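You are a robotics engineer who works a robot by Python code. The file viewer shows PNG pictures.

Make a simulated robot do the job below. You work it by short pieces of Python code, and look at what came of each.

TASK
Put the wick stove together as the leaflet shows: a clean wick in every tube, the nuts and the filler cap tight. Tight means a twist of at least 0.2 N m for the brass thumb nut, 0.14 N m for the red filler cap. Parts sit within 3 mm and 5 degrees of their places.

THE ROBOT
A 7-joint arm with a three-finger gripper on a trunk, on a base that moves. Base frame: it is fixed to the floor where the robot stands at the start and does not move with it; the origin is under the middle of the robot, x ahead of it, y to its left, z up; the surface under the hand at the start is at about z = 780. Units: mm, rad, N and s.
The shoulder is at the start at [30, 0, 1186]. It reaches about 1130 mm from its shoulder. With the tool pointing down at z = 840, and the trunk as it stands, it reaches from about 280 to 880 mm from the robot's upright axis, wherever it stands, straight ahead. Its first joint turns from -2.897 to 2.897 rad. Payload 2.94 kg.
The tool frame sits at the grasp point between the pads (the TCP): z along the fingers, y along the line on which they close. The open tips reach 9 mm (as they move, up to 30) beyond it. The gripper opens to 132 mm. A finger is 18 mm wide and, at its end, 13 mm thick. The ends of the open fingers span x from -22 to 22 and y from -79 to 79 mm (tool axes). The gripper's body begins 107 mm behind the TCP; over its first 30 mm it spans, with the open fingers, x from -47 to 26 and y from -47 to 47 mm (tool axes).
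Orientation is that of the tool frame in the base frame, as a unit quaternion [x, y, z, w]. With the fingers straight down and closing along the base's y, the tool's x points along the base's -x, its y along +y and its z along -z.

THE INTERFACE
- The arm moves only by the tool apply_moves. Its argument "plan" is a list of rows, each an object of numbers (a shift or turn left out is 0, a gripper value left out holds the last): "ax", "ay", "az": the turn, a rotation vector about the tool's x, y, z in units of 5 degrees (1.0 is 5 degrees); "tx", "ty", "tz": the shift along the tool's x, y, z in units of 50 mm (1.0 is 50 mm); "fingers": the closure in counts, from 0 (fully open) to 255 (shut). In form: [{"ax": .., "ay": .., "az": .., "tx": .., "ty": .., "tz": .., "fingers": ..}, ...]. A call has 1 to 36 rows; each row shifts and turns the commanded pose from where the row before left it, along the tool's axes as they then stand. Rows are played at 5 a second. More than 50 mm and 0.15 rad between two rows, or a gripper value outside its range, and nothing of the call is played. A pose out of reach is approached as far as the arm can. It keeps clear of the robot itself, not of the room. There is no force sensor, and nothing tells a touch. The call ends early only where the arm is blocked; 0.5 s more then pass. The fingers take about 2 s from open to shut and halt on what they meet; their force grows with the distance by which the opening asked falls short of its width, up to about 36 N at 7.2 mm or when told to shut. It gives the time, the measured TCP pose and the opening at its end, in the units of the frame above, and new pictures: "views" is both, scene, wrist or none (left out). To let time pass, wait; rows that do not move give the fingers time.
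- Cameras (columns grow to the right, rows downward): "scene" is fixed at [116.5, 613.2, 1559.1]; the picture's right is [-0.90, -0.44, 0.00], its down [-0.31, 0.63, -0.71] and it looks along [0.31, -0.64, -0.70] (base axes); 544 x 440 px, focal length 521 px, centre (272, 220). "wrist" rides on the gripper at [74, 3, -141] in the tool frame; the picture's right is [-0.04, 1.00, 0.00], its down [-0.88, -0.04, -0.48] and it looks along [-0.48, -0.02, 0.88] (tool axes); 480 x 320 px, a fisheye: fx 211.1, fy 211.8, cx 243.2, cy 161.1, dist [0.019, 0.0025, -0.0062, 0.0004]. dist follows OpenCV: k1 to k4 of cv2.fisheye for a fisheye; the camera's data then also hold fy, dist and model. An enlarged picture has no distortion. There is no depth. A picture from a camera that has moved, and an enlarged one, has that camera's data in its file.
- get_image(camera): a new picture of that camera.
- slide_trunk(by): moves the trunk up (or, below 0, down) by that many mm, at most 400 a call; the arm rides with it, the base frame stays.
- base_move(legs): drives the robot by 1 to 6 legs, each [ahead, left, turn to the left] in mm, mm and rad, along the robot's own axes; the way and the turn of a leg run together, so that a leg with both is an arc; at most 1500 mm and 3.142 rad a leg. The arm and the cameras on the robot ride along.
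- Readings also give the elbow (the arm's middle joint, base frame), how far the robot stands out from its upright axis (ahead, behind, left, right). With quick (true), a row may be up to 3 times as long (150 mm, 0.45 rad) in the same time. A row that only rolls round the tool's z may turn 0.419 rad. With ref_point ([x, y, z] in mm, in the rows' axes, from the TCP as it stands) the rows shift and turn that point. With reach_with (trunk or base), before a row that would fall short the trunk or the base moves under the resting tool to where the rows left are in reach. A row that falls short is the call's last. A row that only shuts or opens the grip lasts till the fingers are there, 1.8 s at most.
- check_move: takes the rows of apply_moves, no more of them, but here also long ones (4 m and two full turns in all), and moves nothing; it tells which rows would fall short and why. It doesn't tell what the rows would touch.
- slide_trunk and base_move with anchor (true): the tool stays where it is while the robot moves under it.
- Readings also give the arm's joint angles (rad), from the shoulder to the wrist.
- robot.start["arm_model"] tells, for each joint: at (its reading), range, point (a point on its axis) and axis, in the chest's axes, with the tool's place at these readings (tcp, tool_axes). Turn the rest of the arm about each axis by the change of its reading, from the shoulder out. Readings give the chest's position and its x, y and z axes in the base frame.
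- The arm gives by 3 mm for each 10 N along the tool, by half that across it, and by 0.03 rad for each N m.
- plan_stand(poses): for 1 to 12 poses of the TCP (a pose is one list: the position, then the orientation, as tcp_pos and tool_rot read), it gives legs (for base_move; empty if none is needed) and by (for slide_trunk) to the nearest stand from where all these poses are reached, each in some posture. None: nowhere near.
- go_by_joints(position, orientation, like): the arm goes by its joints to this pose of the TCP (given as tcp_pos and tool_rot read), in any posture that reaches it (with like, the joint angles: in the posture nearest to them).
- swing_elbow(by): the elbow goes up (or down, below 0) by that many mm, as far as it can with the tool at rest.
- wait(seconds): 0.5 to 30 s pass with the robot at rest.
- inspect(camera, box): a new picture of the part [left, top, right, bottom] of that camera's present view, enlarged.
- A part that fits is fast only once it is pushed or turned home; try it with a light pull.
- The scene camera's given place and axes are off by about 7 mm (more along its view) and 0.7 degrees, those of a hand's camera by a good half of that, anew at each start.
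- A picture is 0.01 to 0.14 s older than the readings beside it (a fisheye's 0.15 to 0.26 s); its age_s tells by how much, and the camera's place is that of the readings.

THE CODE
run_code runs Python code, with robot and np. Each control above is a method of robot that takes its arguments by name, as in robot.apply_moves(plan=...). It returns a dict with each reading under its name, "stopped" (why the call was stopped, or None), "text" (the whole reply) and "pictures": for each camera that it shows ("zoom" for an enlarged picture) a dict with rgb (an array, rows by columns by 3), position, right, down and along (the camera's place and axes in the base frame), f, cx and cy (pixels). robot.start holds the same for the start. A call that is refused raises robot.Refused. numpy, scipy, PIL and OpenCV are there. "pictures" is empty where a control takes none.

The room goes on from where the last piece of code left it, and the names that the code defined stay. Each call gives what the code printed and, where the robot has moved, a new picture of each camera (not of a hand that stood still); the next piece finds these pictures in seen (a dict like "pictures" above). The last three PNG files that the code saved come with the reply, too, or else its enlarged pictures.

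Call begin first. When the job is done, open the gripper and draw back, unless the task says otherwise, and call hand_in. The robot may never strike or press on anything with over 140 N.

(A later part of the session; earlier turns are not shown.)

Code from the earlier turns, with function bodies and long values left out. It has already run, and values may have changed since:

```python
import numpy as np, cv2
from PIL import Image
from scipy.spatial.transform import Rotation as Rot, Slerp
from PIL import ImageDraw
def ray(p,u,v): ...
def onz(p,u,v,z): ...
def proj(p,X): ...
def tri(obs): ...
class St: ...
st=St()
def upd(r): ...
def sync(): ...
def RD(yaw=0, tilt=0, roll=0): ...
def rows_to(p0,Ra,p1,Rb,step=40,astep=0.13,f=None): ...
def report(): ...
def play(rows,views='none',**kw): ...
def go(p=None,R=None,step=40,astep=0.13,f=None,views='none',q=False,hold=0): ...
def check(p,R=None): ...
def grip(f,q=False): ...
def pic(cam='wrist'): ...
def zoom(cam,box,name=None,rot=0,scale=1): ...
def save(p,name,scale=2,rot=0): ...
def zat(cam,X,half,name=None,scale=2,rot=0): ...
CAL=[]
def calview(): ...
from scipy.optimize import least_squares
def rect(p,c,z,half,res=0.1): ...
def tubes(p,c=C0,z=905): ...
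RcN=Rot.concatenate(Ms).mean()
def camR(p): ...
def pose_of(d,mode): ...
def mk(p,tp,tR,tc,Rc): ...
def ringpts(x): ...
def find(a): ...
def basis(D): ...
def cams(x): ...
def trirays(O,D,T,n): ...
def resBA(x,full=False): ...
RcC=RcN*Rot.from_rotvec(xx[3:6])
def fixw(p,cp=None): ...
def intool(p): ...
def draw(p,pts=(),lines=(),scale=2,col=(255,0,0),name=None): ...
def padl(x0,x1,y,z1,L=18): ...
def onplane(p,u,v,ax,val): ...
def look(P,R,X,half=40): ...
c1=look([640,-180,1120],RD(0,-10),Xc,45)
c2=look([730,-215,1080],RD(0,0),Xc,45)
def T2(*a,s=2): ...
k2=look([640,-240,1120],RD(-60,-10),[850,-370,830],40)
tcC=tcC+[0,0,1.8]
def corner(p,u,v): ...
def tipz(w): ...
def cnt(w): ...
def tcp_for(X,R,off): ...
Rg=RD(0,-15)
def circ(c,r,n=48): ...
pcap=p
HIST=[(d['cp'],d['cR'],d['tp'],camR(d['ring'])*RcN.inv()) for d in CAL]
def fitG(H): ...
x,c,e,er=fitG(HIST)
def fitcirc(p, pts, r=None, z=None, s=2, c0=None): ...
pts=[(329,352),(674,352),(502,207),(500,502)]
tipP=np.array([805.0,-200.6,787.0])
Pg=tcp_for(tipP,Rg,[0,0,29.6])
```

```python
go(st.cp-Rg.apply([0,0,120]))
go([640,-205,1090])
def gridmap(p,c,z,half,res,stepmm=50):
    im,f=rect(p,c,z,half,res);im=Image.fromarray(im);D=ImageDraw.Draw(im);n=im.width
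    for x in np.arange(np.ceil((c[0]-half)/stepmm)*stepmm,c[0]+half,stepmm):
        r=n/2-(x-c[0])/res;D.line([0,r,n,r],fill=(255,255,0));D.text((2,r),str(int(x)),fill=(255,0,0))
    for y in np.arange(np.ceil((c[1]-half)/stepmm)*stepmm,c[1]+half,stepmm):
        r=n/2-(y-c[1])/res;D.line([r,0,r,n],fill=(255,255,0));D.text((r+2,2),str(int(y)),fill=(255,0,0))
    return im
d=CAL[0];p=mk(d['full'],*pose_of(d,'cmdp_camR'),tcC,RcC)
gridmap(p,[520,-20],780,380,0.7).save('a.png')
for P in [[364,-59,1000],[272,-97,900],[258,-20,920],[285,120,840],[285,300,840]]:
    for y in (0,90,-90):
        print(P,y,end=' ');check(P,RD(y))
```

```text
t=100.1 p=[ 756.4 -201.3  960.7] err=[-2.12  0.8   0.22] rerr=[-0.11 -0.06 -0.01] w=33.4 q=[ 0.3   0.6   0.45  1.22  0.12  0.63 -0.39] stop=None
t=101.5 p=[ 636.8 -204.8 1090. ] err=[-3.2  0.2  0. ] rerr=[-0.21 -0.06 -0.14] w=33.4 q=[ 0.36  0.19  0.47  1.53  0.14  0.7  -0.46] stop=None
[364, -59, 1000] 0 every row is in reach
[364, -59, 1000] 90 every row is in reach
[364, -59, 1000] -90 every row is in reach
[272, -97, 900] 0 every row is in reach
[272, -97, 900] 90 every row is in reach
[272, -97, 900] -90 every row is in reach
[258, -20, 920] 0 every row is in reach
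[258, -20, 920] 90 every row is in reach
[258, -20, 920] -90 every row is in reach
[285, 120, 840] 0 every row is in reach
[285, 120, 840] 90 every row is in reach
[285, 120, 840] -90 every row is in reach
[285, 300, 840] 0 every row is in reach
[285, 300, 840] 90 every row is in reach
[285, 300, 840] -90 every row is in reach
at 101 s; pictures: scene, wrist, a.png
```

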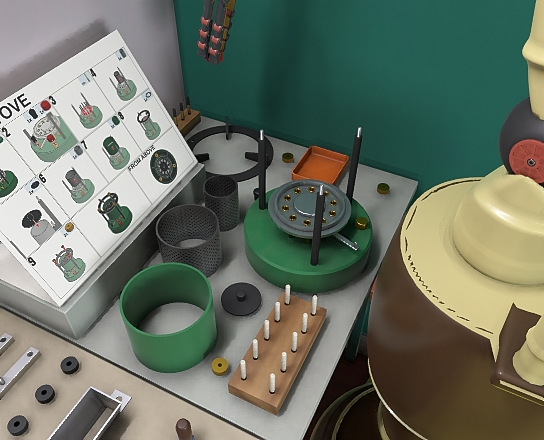

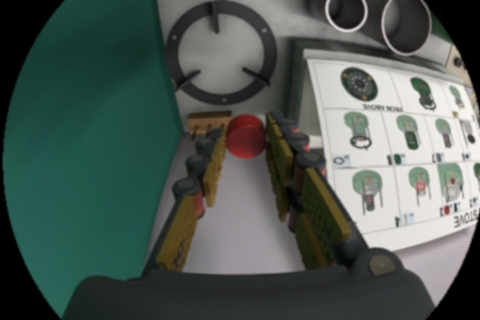

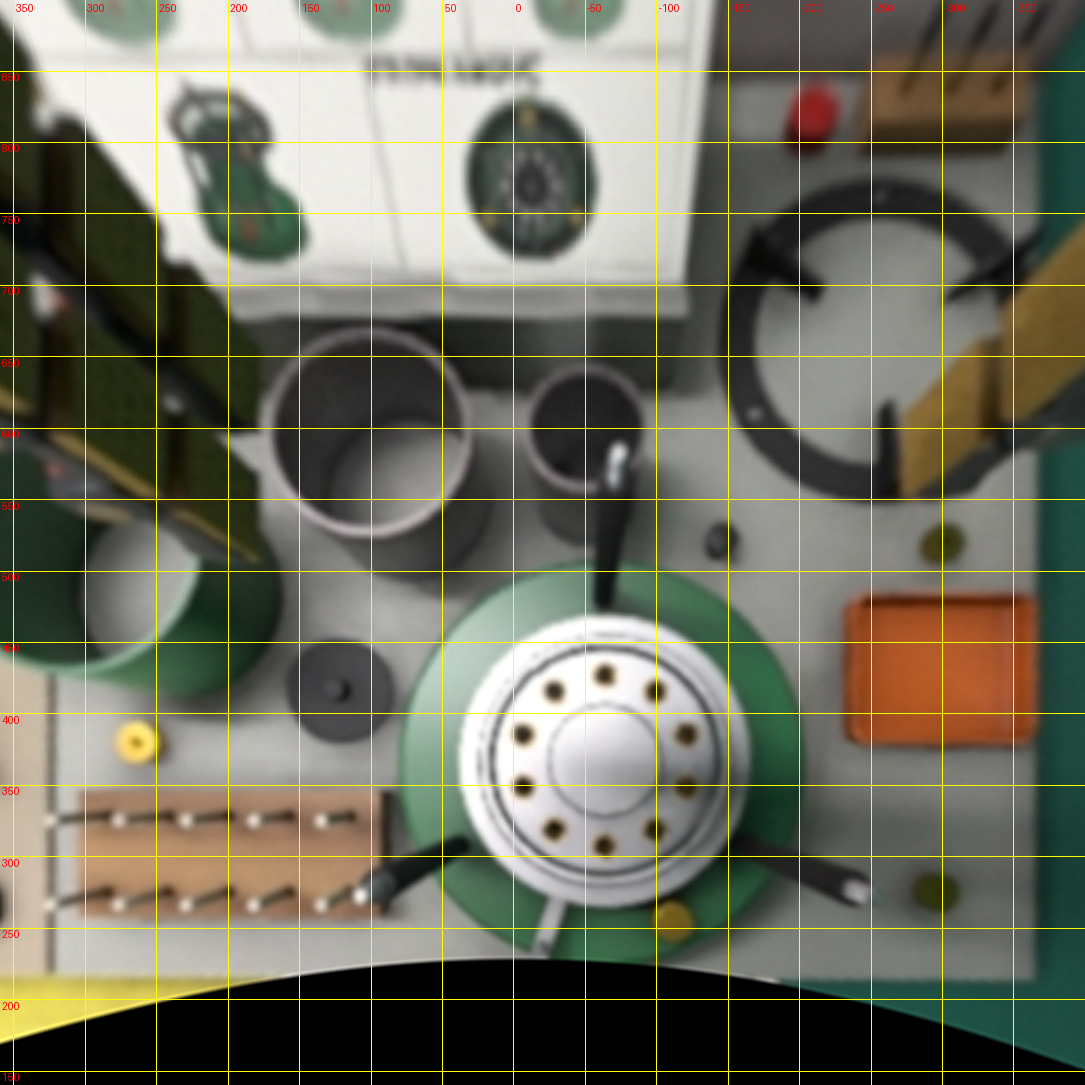

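```python
tipP=np.array([524,-212,789.0])
Pg=tcp_for(tipP,Rg,[0,0,29.6])
go([Pg[0],Pg[1],1080])
go([Pg[0],Pg[1],900])
go(Pg+[0,0,25],step=20,hold=3)
p=fixw(zat('wrist',[520,-212,790],70,'a.png'))
s_=zat('scene',[520,-212,800],50,'b.png')
```

```text
t=102.7 p=[ 515.5 -212.6 1080.5] err=[-0.84 -0.6   0.5 ] rerr=[-0.21 -0.06 -0.14] w=33.4 q=[ 0.47 -0.06  0.56  1.81  0.21  0.6  -0.63] stop=None
t=104.1 p=[ 514.1 -212.1  900.6] err=[-2.24 -0.1   0.6 ] rerr=[ 0.23 -0.17  0.03] w=33.4 q=[ 0.47  0.14  0.82  1.71  0.49  0.26 -0.94] stop=None
t=105.3 p=[ 515.7 -212.7  843.5] err=[-0.64 -0.7   0.91] rerr=[ 0.11 -0.06  0.01] w=33.4 q=[ 0.47  0.19  0.97  1.58  0.63  0.21 -1.08] stop=None
at 105 s; pictures: scene, wrist, a.png, b.png
```

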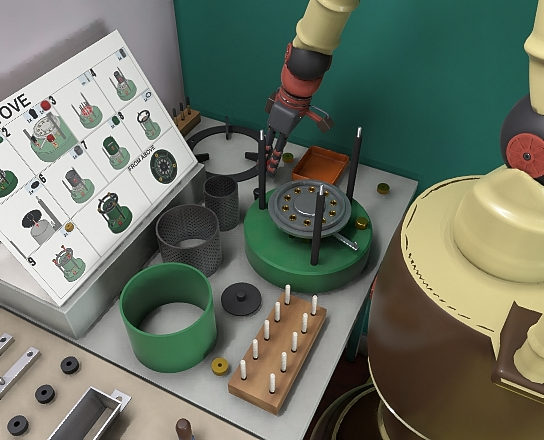

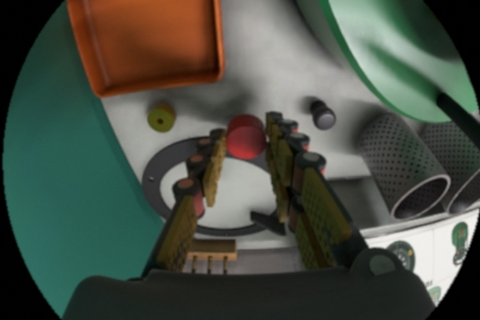

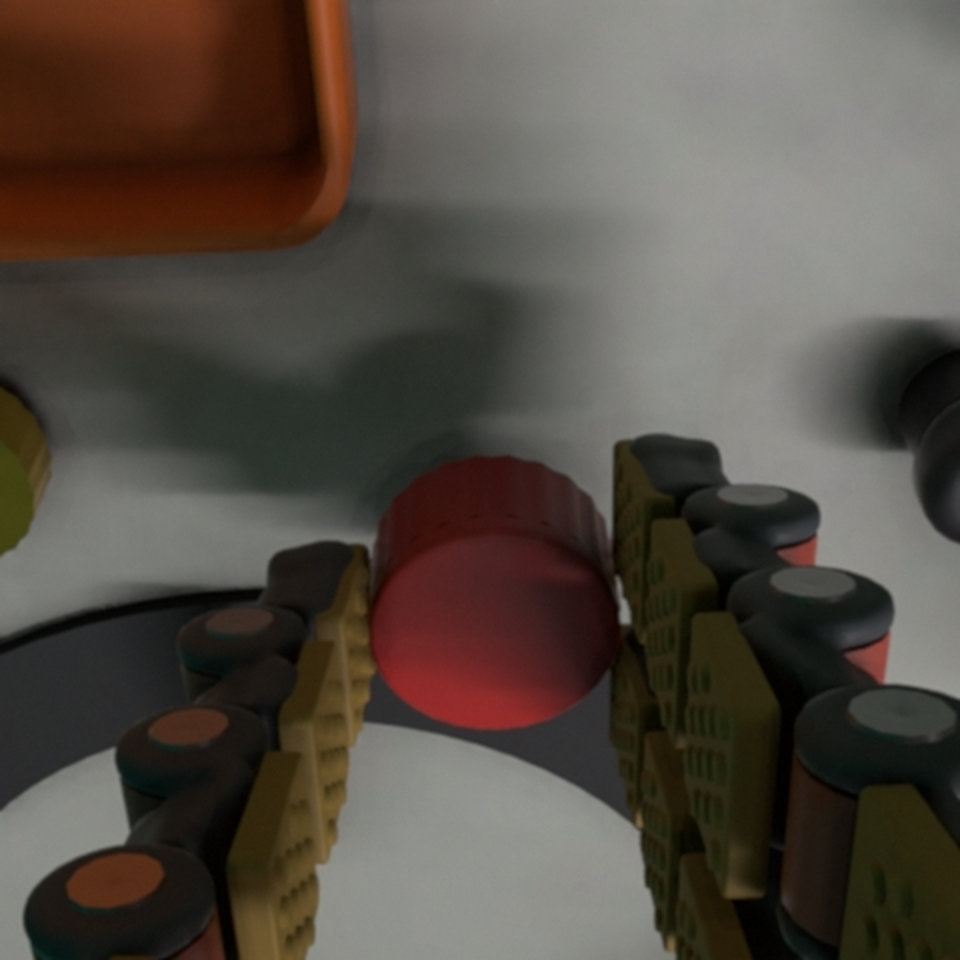

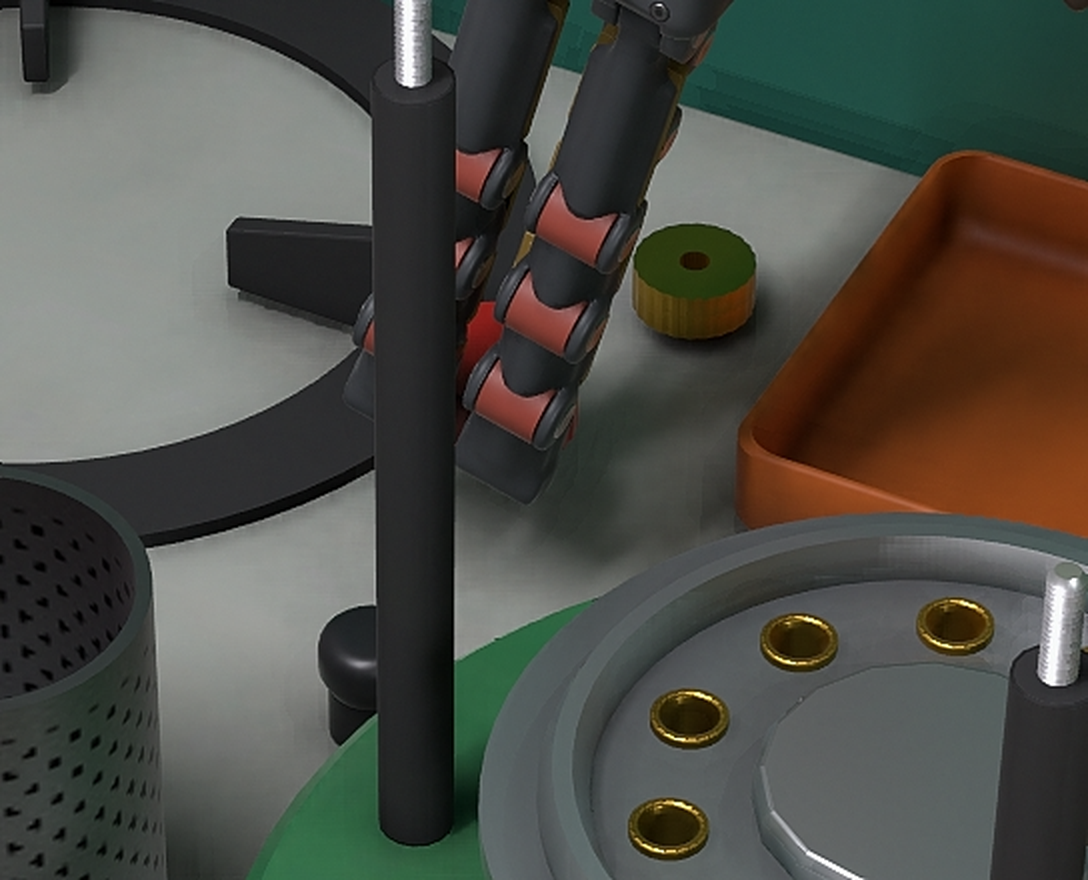

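```python
go([Pg[0],Pg[1],826],step=10)
go([Pg[0],Pg[1],816.4],step=3,hold=1)
grip(cnt(44))
go(st.cp+[0,0,40],step=15)
go([524,-212,880],RD(0,0),step=15,astep=0.06,hold=3)
pA=fixw(zat('wrist',[524,-212,797],30,'a.png'))
pK1=fixw(zat('wrist',[515,-143,797],30,'b.png'))
```

```text
t=106.1 p=[ 516.  -213.   826.5] err=[-0.34 -1.    0.5 ] rerr=[ 0.23 -0.06  0.03] w=33.4 q=[ 0.47  0.2   1.02  1.53  0.67  0.2  -1.12] stop=None
t=107.1 p=[ 515.8 -213.4  817.6] err=[-0.54 -1.4   1.2 ] rerr=[ 0.23 -0.06  0.03] w=33.4 q=[ 0.47  0.21  1.05  1.5   0.69  0.19 -1.14] stop=None
t=108.0 p=[ 515.2 -212.4  818.3] err=[-1.14 -0.4   1.9 ] rerr=[ 0.23 -0.06  0.03] w=44.3 q=[ 0.47  0.21  1.04  1.5   0.69  0.19 -1.14] stop=None
t=109.1 p=[ 515.1 -212.1  858.3] err=[-1.24 -0.1   1.9 ] rerr=[ 0.11 -0.06  0.01] w=44.3 q=[ 0.47  0.18  0.93  1.61  0.59  0.22 -1.04] stop=None
t=110.7 p=[ 523.8 -212.6  880.7] err=[-0.2 -0.6  0.7] rerr=[ 0.    0.   -0.11] w=44.3 q=[ 0.41  0.4   0.59  1.65  0.    0.51 -0.41] stop=None
at 111 s; pictures: scene, wrist, a.png, b.png
```

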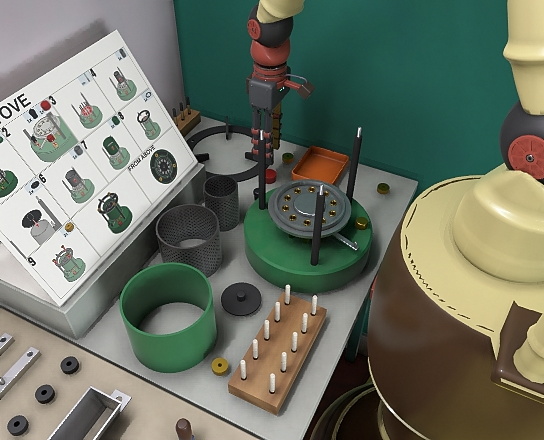

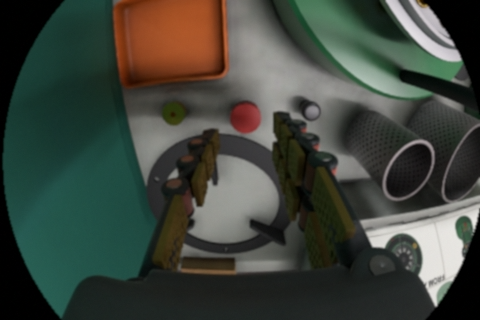

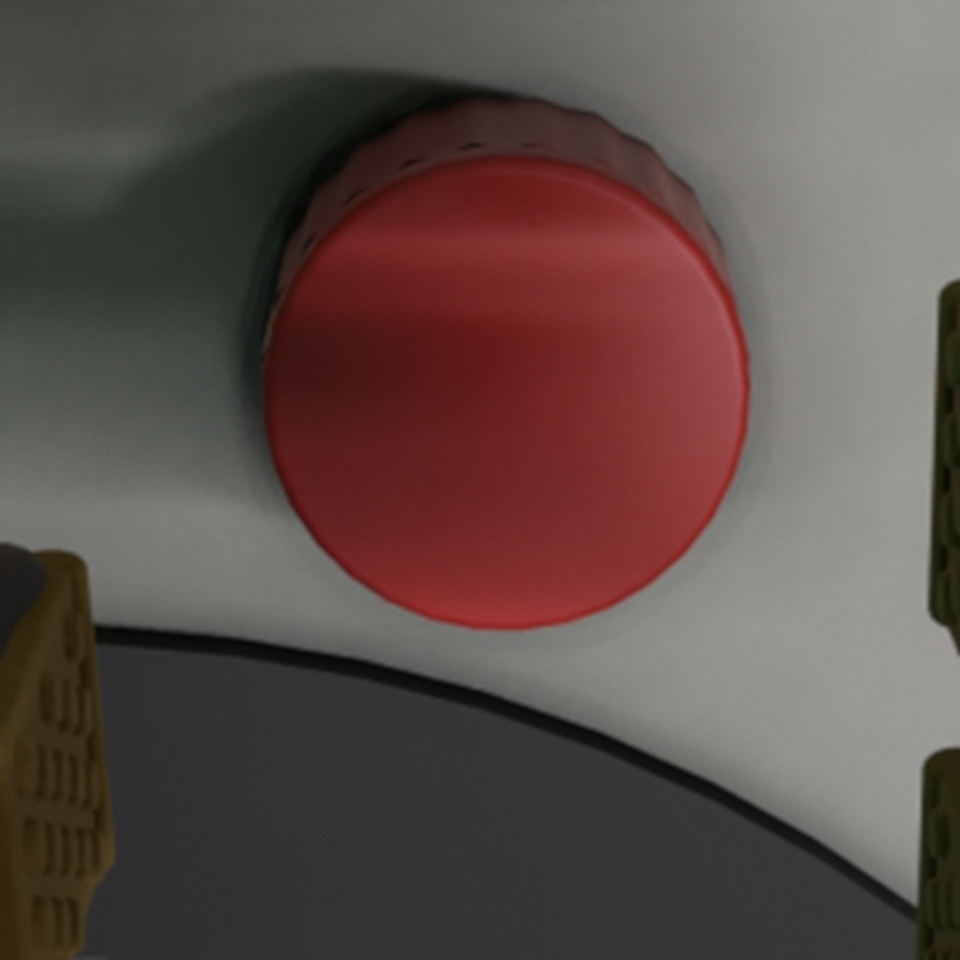

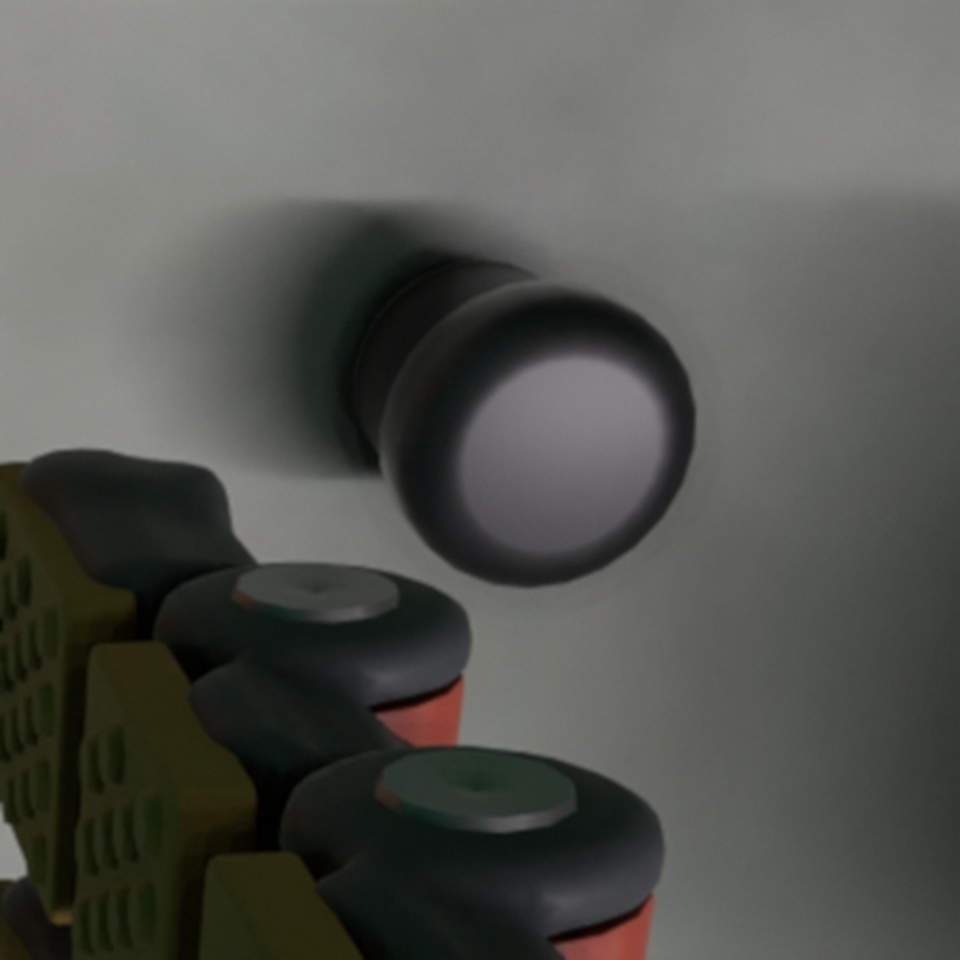

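```python
print(fitcirc(pA,[(264,392),(749,392),(507,155),(507,630)],z=795.5),onz(pA,503/2,97/2,780))
go([524,-212,1130])
go([480,100,1200],RD(30))
check([300,430,1220],RD(170,-15))
go([300,430,1220],RD(170,-15),hold=3)
p=zoom('wrist',[60,0,420,320],'a.png',2,2)
```

```text
(array([ 524.76, -211.8 ,   16.79]), np.float64(0.03963278025321415)) [ 507.47 -211.38  780.  ]
t=113.2 p=[ 523.8 -212.1 1130.6] err=[-0.2 -0.1  0.6] rerr=[ 0.    0.   -0.11] w=44.3 q=[ 0.41  0.11  0.38  1.66  0.    1.   -0.41] stop=None
t=115.5 p=[ 477.   100.5 1201.1] err=[-3.   0.5  1.1] rerr=[-0.47 -0.01  0.02] w=44.3 q=[-0.23 -0.11  0.35  1.8  -0.01  1.1  -0.29] stop=None
every row is in reach
t=120.7 p=[ 298.8  427.7 1219.3] err=[-1.2 -2.3 -0.7] rerr=[-0.02 -0.01  0.17] w=44.3 q=[-0.89  0.06  0.33  1.58  0.24  1.3  -2.15] stop=None
at 121 s; pictures: scene, wrist, a.png
```

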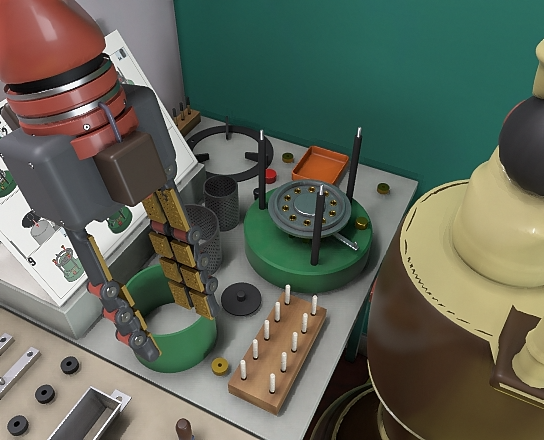

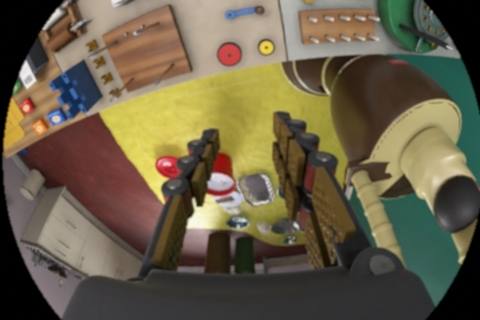

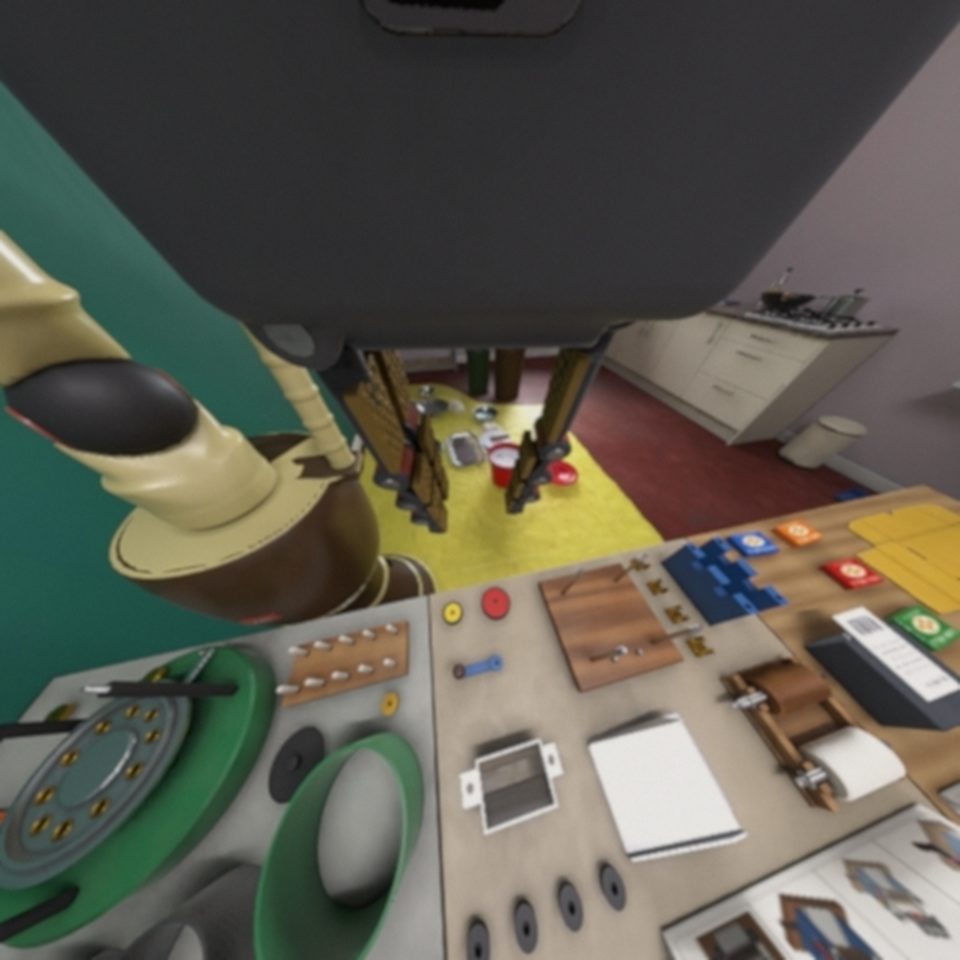

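```python
p=fixw(pic('wrist'))
print(onz(p,257,175,0),onz(p,290,225,0),onz(p,225,160,0))
go([520,150,1200],RD(0))
r=upd(robot.base_move(legs=[[-110,0,0]]));print(r['text'])
sync()
```

```text
[-1044.4    586.31     0.  ] [-2095.49   319.91     0.  ] [-795.71  825.99    0.  ]
t=125.7 p=[ 519.6  148.8 1202. ] err=[-0.4 -1.2  2. ] rerr=[ 0.23 -0.23  0.11] w=44.3 q=[-0.29  0.01  0.34  1.66  0.    1.12  0.29] stop=None
time_s: 127.0
tcp_pos: [410.5, 150.6, 1201.3]
tool_rot: [-0.002, 1.0, 0.001, 0.001]
gripper_width: 44.3
joint angles: [-0.295, 0.012, 0.337, 1.662, 0.0, 1.126, 0.291]
elbow: [32.3, 35.3, 1605.5]
trunk travel left (down, up): [-250.0, 290.0]
robot x, y, heading: [-111.8, 2.0, 0.002]
stands out: [577.0, 286.0, 276.0, 270.0]
chest position: [-108.7, 1.6, 1188.6]
chest axes: [[1.0, 0.0017, -0.0024], [-0.0017, 1.0, -0.0009], [0.0024, 0.0009, 1.0]]
at 127 s; pictures: scene, wrist
```

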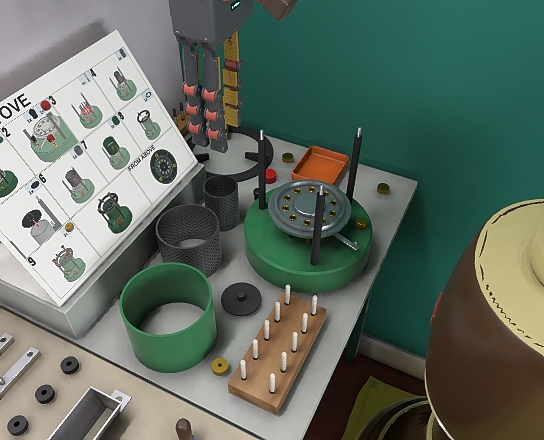

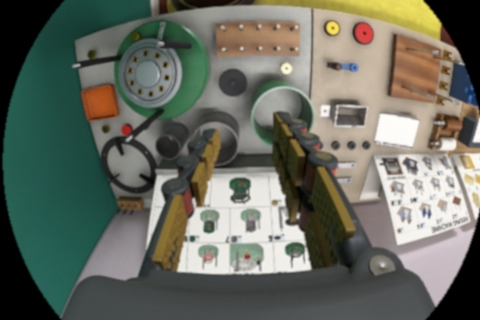

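```python
H2=[]
_go=go
def go(*a,**k):
    r=_go(*a,**k); H2.append((st.cp.copy(),st.cR,st.p.copy(),st.R)); return r
C0=np.array([363,-59,893.])
Xf=np.array([272,-97,865.]);Xl=np.array([262,-20,880.])
SV=[]
go([400,50,1120],f=0)
for P,R in [([330,-59,1080],RD(0)),([290,-150,1080],RD(0)),([290,40,1080],RD(0)),([290,-40,1080],RD(90)),([290,-80,1080],RD(-90)),([330,-59,1080],RD(150)),([330,-59,1080],RD(45)),([330,-59,1080],RD(-45))]:
    go(P,R,hold=3)
    SV.append(dict(ring=zat('wrist',C0,50),f=zat('wrist',Xf,22),l=zat('wrist',Xl,22),full=pic('wrist'),cp=st.cp.copy(),cR=st.cR))
x,c,e,er=fitG(H2);print(x[:3],np.degrees(x[3:]),c,e.std(0))
Image.fromarray(np.vstack([np.hstack([cv2.resize(d[k]['rgb'],(360,360)) for d in SV[i:i+4]]) for k in 'fl' for i in (0,4)])).save('a.png')
```

```text
t=128.2 p=[ 399.8   48.1 1120.9] err=[-0.2 -1.9  0.9] rerr=[0.34 0.12 0.  ] w=105.8 q=[-0.09 -0.02  0.44  1.8   0.01  0.93  0.08] stop=None
t=130.3 p=[ 329.5  -59.7 1078.9] err=[-0.5 -0.7 -1.1] rerr=[ 0.   -0.23  0.34] w=131.9 q=[ 0.15 -0.15  0.51  1.98  0.    0.8  -0.15] stop=None
t=131.6 p=[ 288.9 -150.7 1078.5] err=[-1.1 -0.7 -1.5] rerr=[ 0.11 -0.23  0.34] w=131.9 q=[ 0.39 -0.18  0.51  2.01  0.01  0.79 -0.4 ] stop=None
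t=133.3 p=[ 289.    40.  1078.7] err=[-1.   0.  -1.3] rerr=[-0.11 -0.23  0.34] w=131.9 q=[-0.11 -0.24  0.52  2.08 -0.    0.78  0.1 ] stop=None
t=136.6 p=[ 288.1  -40.5 1079.4] err=[-1.9 -0.5 -0.6] rerr=[-0.24 -0.08  0.  ] w=131.9 q=[ 0.11 -0.24  0.52  2.08 -0.    0.79 -1.68] stop=None
t=142.3 p=[ 290.4  -80.5 1078.5] err=[ 0.4 -0.5 -1.5] rerr=[ 0.16 -0.16 -0.16] w=131.9 q=[ 0.22 -0.23  0.52  2.06  0.    0.79  1.35] stop=None
t=145.7 p=[ 320.6  -64.4 1078.6] err=[-9.4 -5.4 -1.4] rerr=[ 0.13 -0.4  27.94] w=131.9 q=[ 0.17 -0.13  0.5   2.02  0.01  0.75  3.01] stop=None
t=146.1 p=[ 320.8  -64.6 1078.2] err=[-9.2 -5.6 -1.8] rerr=[ -0.16  -0.38 132.36] w=131.9 q=[ 0.17 -0.13  0.5   2.02  0.01  0.75  3.02] stop=None
t=146.5 p=[ 319.7  -65.1 1079.6] err=[-10.3  -6.1  -0.4] rerr=[   0.39    0.16 -137.63] w=131.9 q=[ 0.17 -0.13  0.5   2.02  0.01  0.76  3.02] stop=None
[-3.69 -2.38 -0.97] [ 0.1  -0.14  2.35] [ 320.    -46.22 1084.44] [5.2  3.19 0.67]
at 147 s; pictures: scene, wrist, a.png
```

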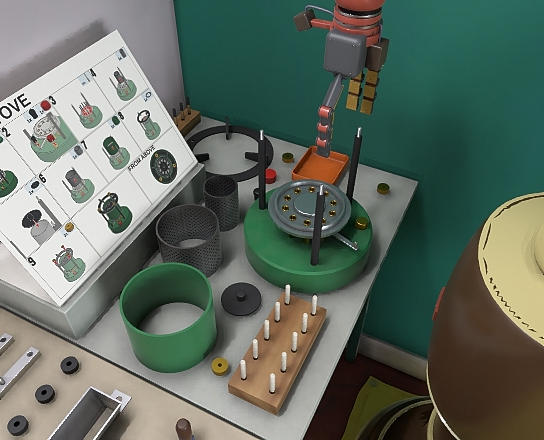

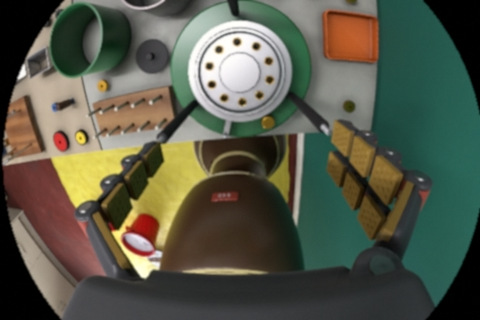

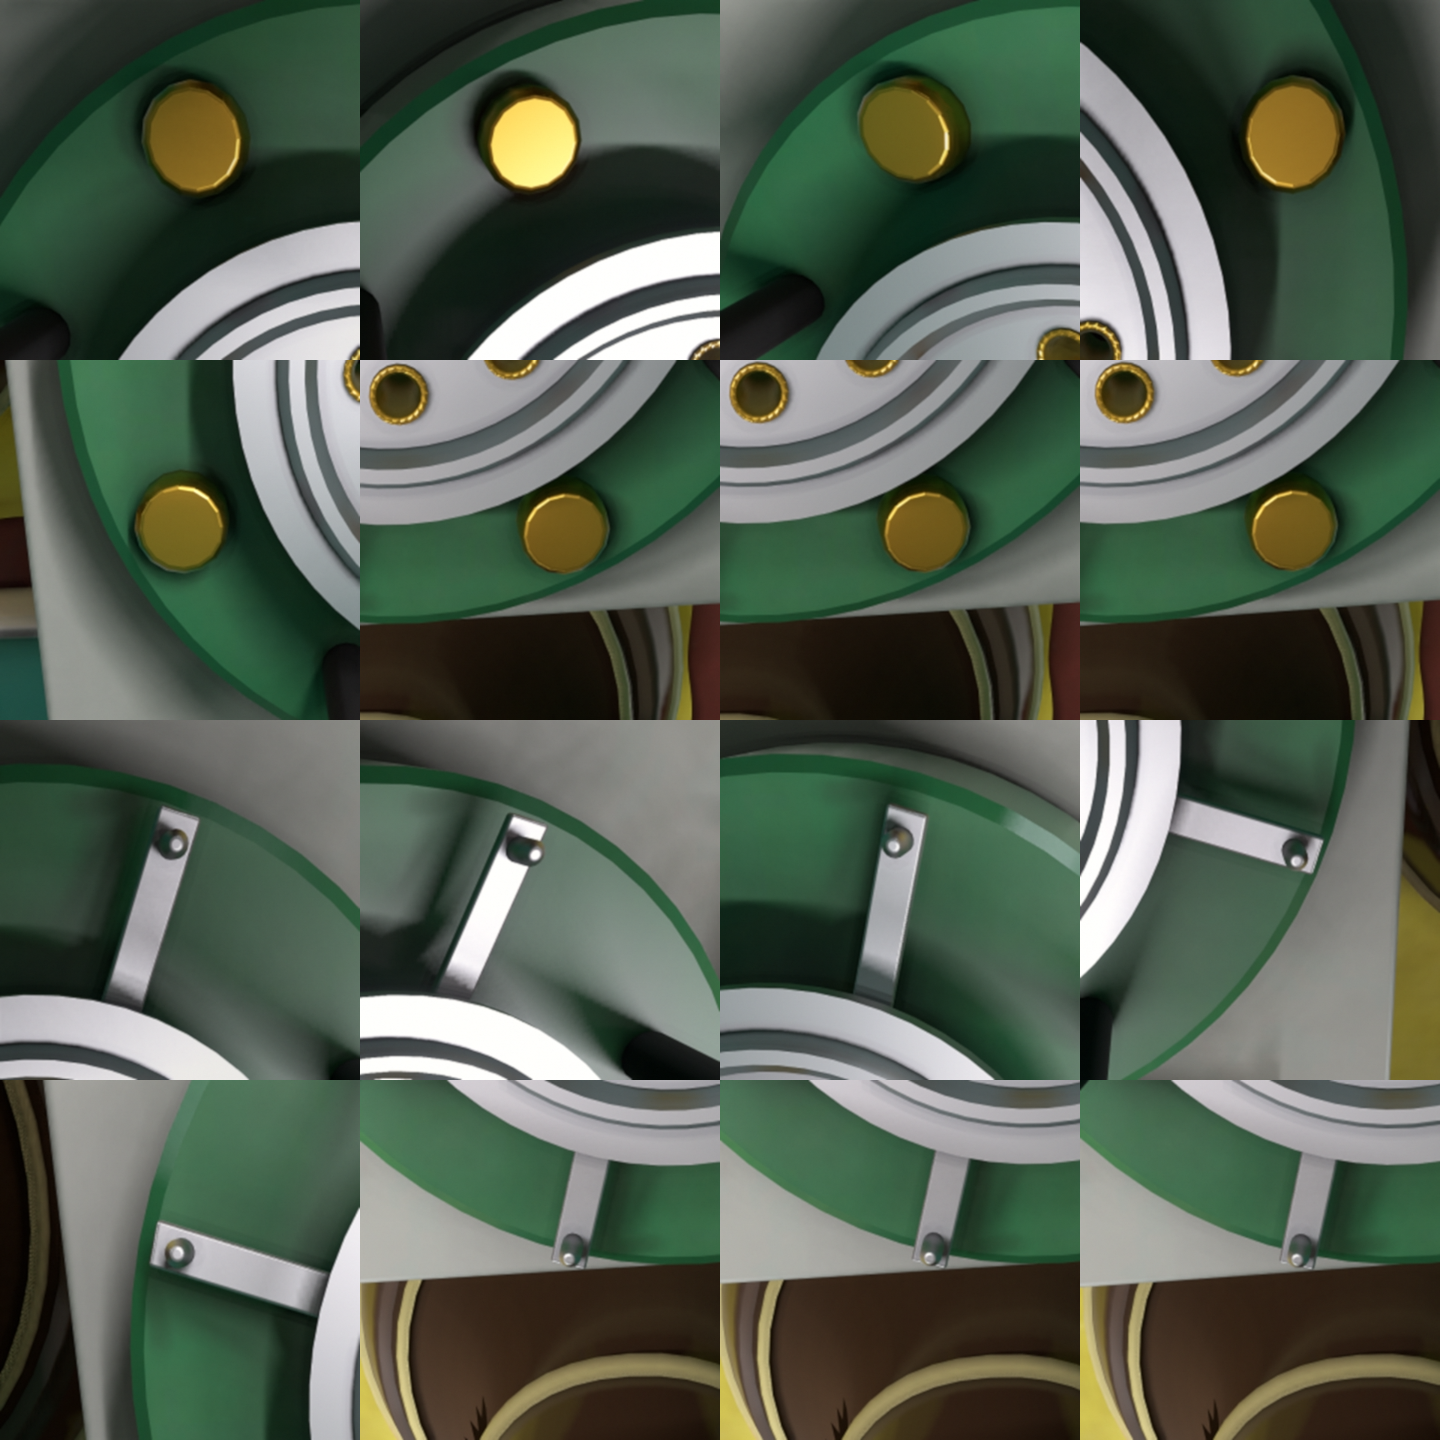

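```python
print(st.r['text']);print([k for k in st.r])
sync();H2=[]
def go(*a,tol=5,**k):
    r=_go(*a,**k); H2.append((st.cp.copy(),st.cR,st.p.copy(),st.R))
    if np.linalg.norm(st.p-st.cp)>tol or np.degrees((st.R*st.cR.inv()).magnitude())>max(2,tol/2.5) or 'short' in r['text']:
        print(r['text']); raise RuntimeError('off target')
    return r
SV=SV[:5]
go([330,-59,1080],RD(-90));go([330,-59,1080],RD(0))
```

```text
time_s: 146.5
tcp_pos: [319.7, -65.1, 1079.6]
tool_rot: [1.0, -0.023, 0.002, -0.002]
gripper_width: 131.9
joint angles: [0.168, -0.134, 0.499, 2.018, 0.005, 0.756, 3.018]
elbow: [5.7, -13.2, 1617.3]
out of reach, approached as far as the arm can: row 1 (row 1: joint 7 at its end (1 is at the shoulder); short by 0.0 mm and 0.122 rad)
joints allow a turn about the tool's z of: [0.0, -5.934]
trunk travel left (down, up): [-265.0, 275.0]
robot x, y, heading: [-111.5, 2.0, 0.002]
stands out: [525.0, 286.0, 274.0, 270.0]
chest position: [-108.4, -0.1, 1202.5]
chest axes: [[1.0, 0.0016, -0.0014], [-0.0016, 1.0, -0.0002], [0.0014, 0.0002, 1.0]]
['stopped', 'text', 'time_s', 'tcp_pos', 'tool_rot', 'gripper_width', 'joint angles', 'elbow', 'out of reach, approached as far as the arm can', "joints allow a turn about the tool's z of", 'trunk travel left (down, up)', 'robot x, y, heading', 'stands out', 'chest position', 'chest axes', 'pictures']
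t=149.5 p=[ 331.8  -59.2 1079.3] err=[ 1.8 -0.2 -0.7] rerr=[0.24 0.08 0.32] w=131.9 q=[ 0.15 -0.11  0.5   1.99  0.01  0.77  1.41] stop=None
t=152.4 p=[ 330.7  -59.5 1079. ] err=[ 0.7 -0.5 -1. ] rerr=[ 0.57 -0.11  0.23] w=131.9 q=[ 0.15 -0.11  0.51  1.99  0.02  0.76 -0.16] stop=None
at 152 s; pictures: scene, wrist
```

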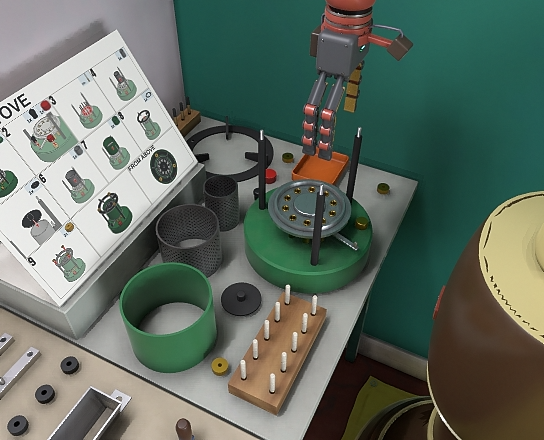

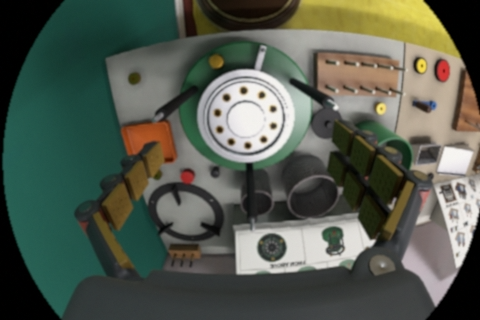

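```python
SV=[]
for P,R in [([330,-59,1080],RD(0)),([290,-150,1080],RD(0)),([290,40,1080],RD(0)),([300,-40,1080],RD(60)),([330,-59,1080],RD(130)),([290,-120,1080],RD(80)),([400,-59,1090],RD(0)),([300,-80,1080],RD(-60)),([330,-59,1080],RD(-130)),([300,0,1080],RD(-80)),([330,-59,1160],RD(0))]:
    go(P,R,hold=3,q=True)
    SV.append(dict(ring=zat('wrist',C0,50),f=zat('wrist',Xf,22),l=zat('wrist',Xl,22),full=pic('wrist'),cp=st.cp.copy(),cR=st.cR))
for P in [[450,200,1100],[560,-100,1100],[300,200,1000],[330,150,1100]]:
    go(P,RD(0),q=True)
x,c,e,er=fitG(H2);print(x[:3],np.degrees(x[3:]),c,e.std(0));print(np.c_[e,np.degrees(er)])
```

```text
[ 1.01 -0.34 -0.86] [ 0.31 -0.03 -0.1 ] [ 340.59  -18.41 1084.12] [0.83 1.   0.71]
[[-0.86 -0.1  -0.38  0.24  0.08  0.32]
 [ 0.24  0.2  -0.08  0.57 -0.11  0.23]
 [ 0.34  0.2  -0.08  0.46 -0.11 -0.11]
 [ 0.48  2.17 -0.98  0.34  0.11 -0.11]
 [-1.99 -0.73  0.33  0.   -0.11 -0.11]
 [-0.63  0.35  0.71  0.37 -0.18 -0.1 ]
 [ 1.54  1.3  -0.58  0.36 -0.04 -0.05]
 [-0.67 -0.73 -0.22  0.31 -0.19 -0.23]
 [ 0.83  0.42  0.65  0.34 -0.11 -0.23]
 [-0.4   0.25 -0.51  0.17  0.3  -0.  ]
 [-0.46  0.5   0.62  0.21  0.1  -0.05]
 [-0.36  1.35  0.82  0.32  0.03 -0.18]
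 [ 0.4  -0.33 -1.28  0.34  0.   -0.11]
 [ 0.98 -1.62 -0.05  0.34  0.11 -0.34]
 [ 0.95 -0.71 -1.    0.57  0.   -0.34]
 [-0.07 -1.72  0.89  0.34 -0.11 -0.23]
 [-0.3  -0.81  1.13  0.57  0.11 -0.34]]
at 185 s; pictures: scene, wrist, 412_zoom.png, 414_zoom.png, 416_zoom.png
```

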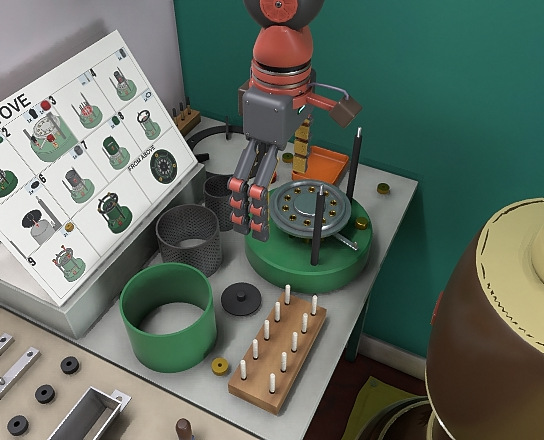

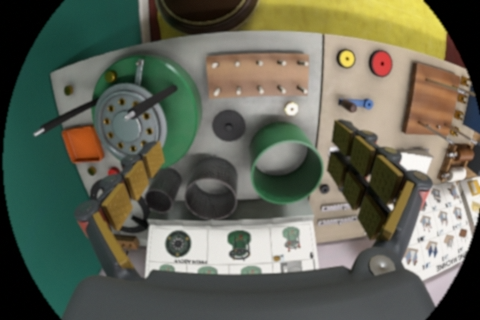

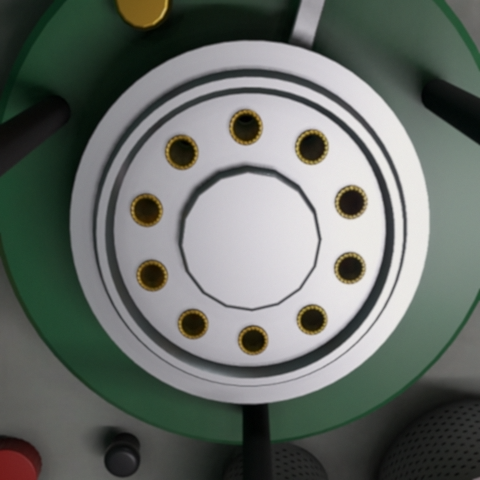

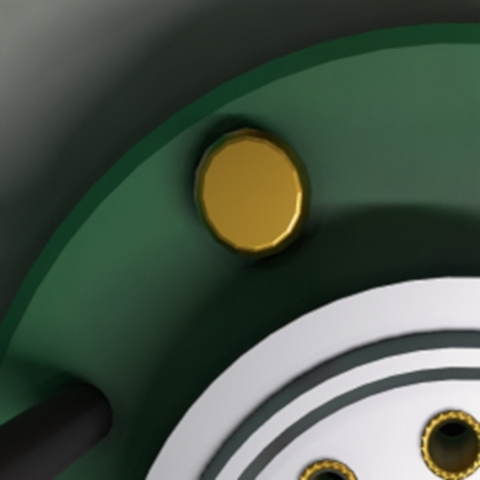

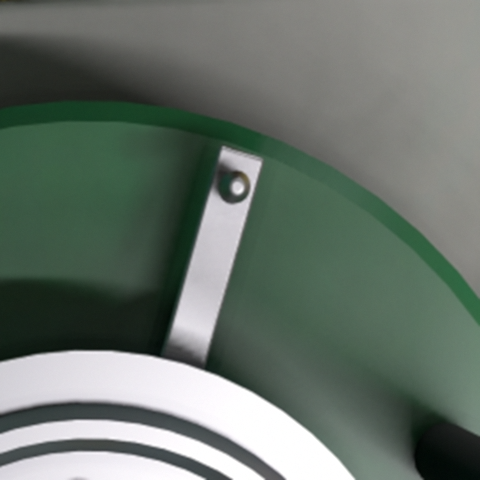

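```python
def Gapply(x,c,p,R): 
    g=Rot.from_rotvec(x[3:]); return g.apply(p-c)+c+x[:3], g*R
G2=(x.copy(),c.copy())
st.cp,st.cR=Gapply(*G2,st.cp,st.cR); H2=[]
for d in SV: d['P'],d['R']=Gapply(*G2,d['cp'],d['cR'])
x1,c1_,_,_=fitG(HIST)
for d in CAL: d['P'],d['R']=Gapply(x1,c1_,d['cp'],d['cR'])
def ringobs(p,q):
    o=tubes(q,C0,893);P=np.array([a[0] for a in o])
    k=np.round(np.degrees(np.arctan2(P[:,1]-C0[1],P[:,0]-C0[0]))/36).astype(int)%10
    return k,proj(q,P)
for d in SV:
    d['k'],d['uv']=ringobs(d['ring'],mk(d['ring'],d['P'],d['R'],tcC,RcC))
print([len(d['k']) for d in SV])
ALL=CAL+SV;NA=len(ALL)
for d in ALL: d['Rm']=camR(d['ring'])*RcN.inv()
def vpose(d,v): return d['P']+v[:3],Rot.from_rotvec(v[3:])*d['Rm']
def res2(x,full=False):
    tc=tcC+x[:3];Rc=RcC*Rot.from_rotvec(x[3:6]);P=ringpts(x[6:11]);dv=x[11:].reshape(NA,6);o=[]
    for d,v in zip(ALL,dv):
        q=mk(d['ring'],*vpose(d,v),tc,Rc);o.append(((proj(q,P[d['k']])-d['uv'])/d['ring']['f']/0.0002).ravel())
    o=np.concatenate(o)
    if full: return o,dv
    return np.r_[o,(dv[:,:3]/0.5).ravel(),(dv[:,3:]/0.0012).ravel(),x[:3]/[0.6,0.6,1],x[3:6]/0.0012]
s2=least_squares(res2,np.r_[np.zeros(6),363,-59,893,46,0,np.zeros(6*NA)],x_scale=np.r_[[1,1,1,.003,.003,.003,1,1,1,1,.01],np.tile([1,1,1,.002,.002,.002],NA)],max_nfev=15)
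o,dv=res2(s2.x,True);print(o.std(),s2.x[:3],np.degrees(s2.x[3:6]),s2.x[6:10],np.degrees(s2.x[10]));print(np.c_[dv[:,:3],np.degrees(dv[:,3:]),[np.degrees((d['Rm']*d['R'].inv()).as_rotvec()) for d in ALL]])
```

```text
[10, 10, 9, 10, 10, 10, 10, 10, 10, 7, 10]
0.45415066391148506 [ 0.41 -0.33 -1.15] [-0.06  0.07 -0.03] [362.7  -59.4  893.13  46.02] -0.10320088146919923
[[ 0.1   0.11 -0.61  0.03 -0.02 -0.01  0.05  0.04 -0.13]
 [ 0.05  0.16  0.87 -0.   -0.02  0.01 -0.09  0.05 -0.13]
 [ 0.02  0.58  0.4   0.06 -0.    0.02 -0.16  0.05 -0.13]
 [-0.61  0.34 -1.21  0.    0.04 -0.01 -0.06  0.08 -0.12]
 [-0.5  -0.37 -0.15 -0.06  0.04 -0.06 -0.24  0.02 -0.09]
 [ 0.4   0.3   0.54  0.02 -0.03  0.03 -0.23  0.   -0.13]
 [ 0.09  0.14 -0.44  0.   -0.    0.15  0.02 -0.26  0.02]
 [-0.01 -0.1   0.87 -0.02  0.   -0.08  0.04 -0.23  0.1 ]
 [ 0.49 -0.01 -1.21  0.   -0.05  0.18  0.08  0.35  0.15]
 [-0.38 -0.12 -0.62 -0.01  0.02 -0.03 -0.   -0.13 -0.08]
 [ 0.28 -0.1   0.15 -0.01 -0.02 -0.06 -0.07  0.24 -0.02]
 [ 0.76 -0.11  0.45 -0.02 -0.05 -0.08  0.05  0.24  0.19]
 [-0.15  0.33  0.69  0.01  0.01  0.01 -0.18 -0.02  0.11]
 [-0.04 -0.11 -1.44 -0.01 -0.03 -0.03  0.23 -0.12  0.09]
 [-0.    0.57 -0.15  0.03  0.02  0.04  0.11  0.21  0.14]
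 [ 0.44 -0.32 -1.3  -0.04 -0.01  0.06  0.12  0.12 -0.06]
 [-0.22  0.13  0.06  0.01  0.02 -0.06  0.22 -0.03  0.05]
 [-0.66 -0.2   0.81  0.15 -0.05 -0.02 -0.09  0.1   0.1 ]
 [ 1.04 -0.26 -0.11 -0.09 -0.01  0.1  -0.25  0.03  0.01]
 [ 0.03  0.04  0.07 -0.02  0.    0.07  0.01 -0.02 -0.14]
 [-0.3  -0.28  0.04 -0.01  0.01  0.15  0.13 -0.05  0.12]
 [-0.22 -0.34  0.44  0.06  0.   -0.12 -0.04 -0.06 -0.1 ]
 [-0.59 -0.11 -0.08 -0.02  0.05 -0.13  0.11 -0.02 -0.09]
 [-0.56 -0.21  0.51 -0.    0.01 -0.1  -0.1   0.2  -0.04]
 [-0.21  0.51  0.58  0.    0.   -0.14 -0.12  0.15  0.05]
 [ 0.41 -0.12 -0.02 -0.02 -0.01  0.08 -0.04  0.17 -0.18]
 [ 0.35 -0.45  0.87 -0.06 -0.04  0.08  0.16  0.01 -0.16]]
at 185 s; pictures: none, as the robot has not moved
```

```python
tcC=tcC+s2.x[:3];RcC=RcC*Rot.from_rotvec(s2.x[3:6]);RING=s2.x[6:11].copy();RING[3]=46.0
C0=RING[:3].copy();TUBE=ringpts(RING)
for d,v in zip(ALL,dv): d['Pb'],d['Rb']=vpose(d,v)
def V(d,key): return mk(d[key],d['Pb'],d['Rb'],tcC,RcC)
def tile(ims,n):
    ims=[np.array(i) for i in ims]
    while len(ims)%n: ims.append(np.zeros_like(ims[0]))
    return Image.fromarray(np.vstack([np.hstack(ims[i:i+n]) for i in range(0,len(ims),n)]))
def crop(p,c,half,res,r=()):
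    im,f=rect(p,c,c[2],half,res);im=Image.fromarray(im);D=ImageDraw.Draw(im);n=im.width/2-0.5
    D.line([n-6,n,n+6,n],fill=(255,0,0));D.line([n,n-6,n,n+6],fill=(255,0,0))
    for a in r: D.ellipse([n-a/res,n-a/res,n+a/res,n+a/res],outline=(0,255,255))
    return im
tile([crop(V(d,'f'),[271,-100,855],18,0.12,[12]) for d in SV],4).save('a.png')
tile([crop(V(d,'l'),[256,-23,878],12,0.08,[3.5]) for d in SV],4).save('b.png')
```

```text
at 185 s; pictures: a.png, b.png
```

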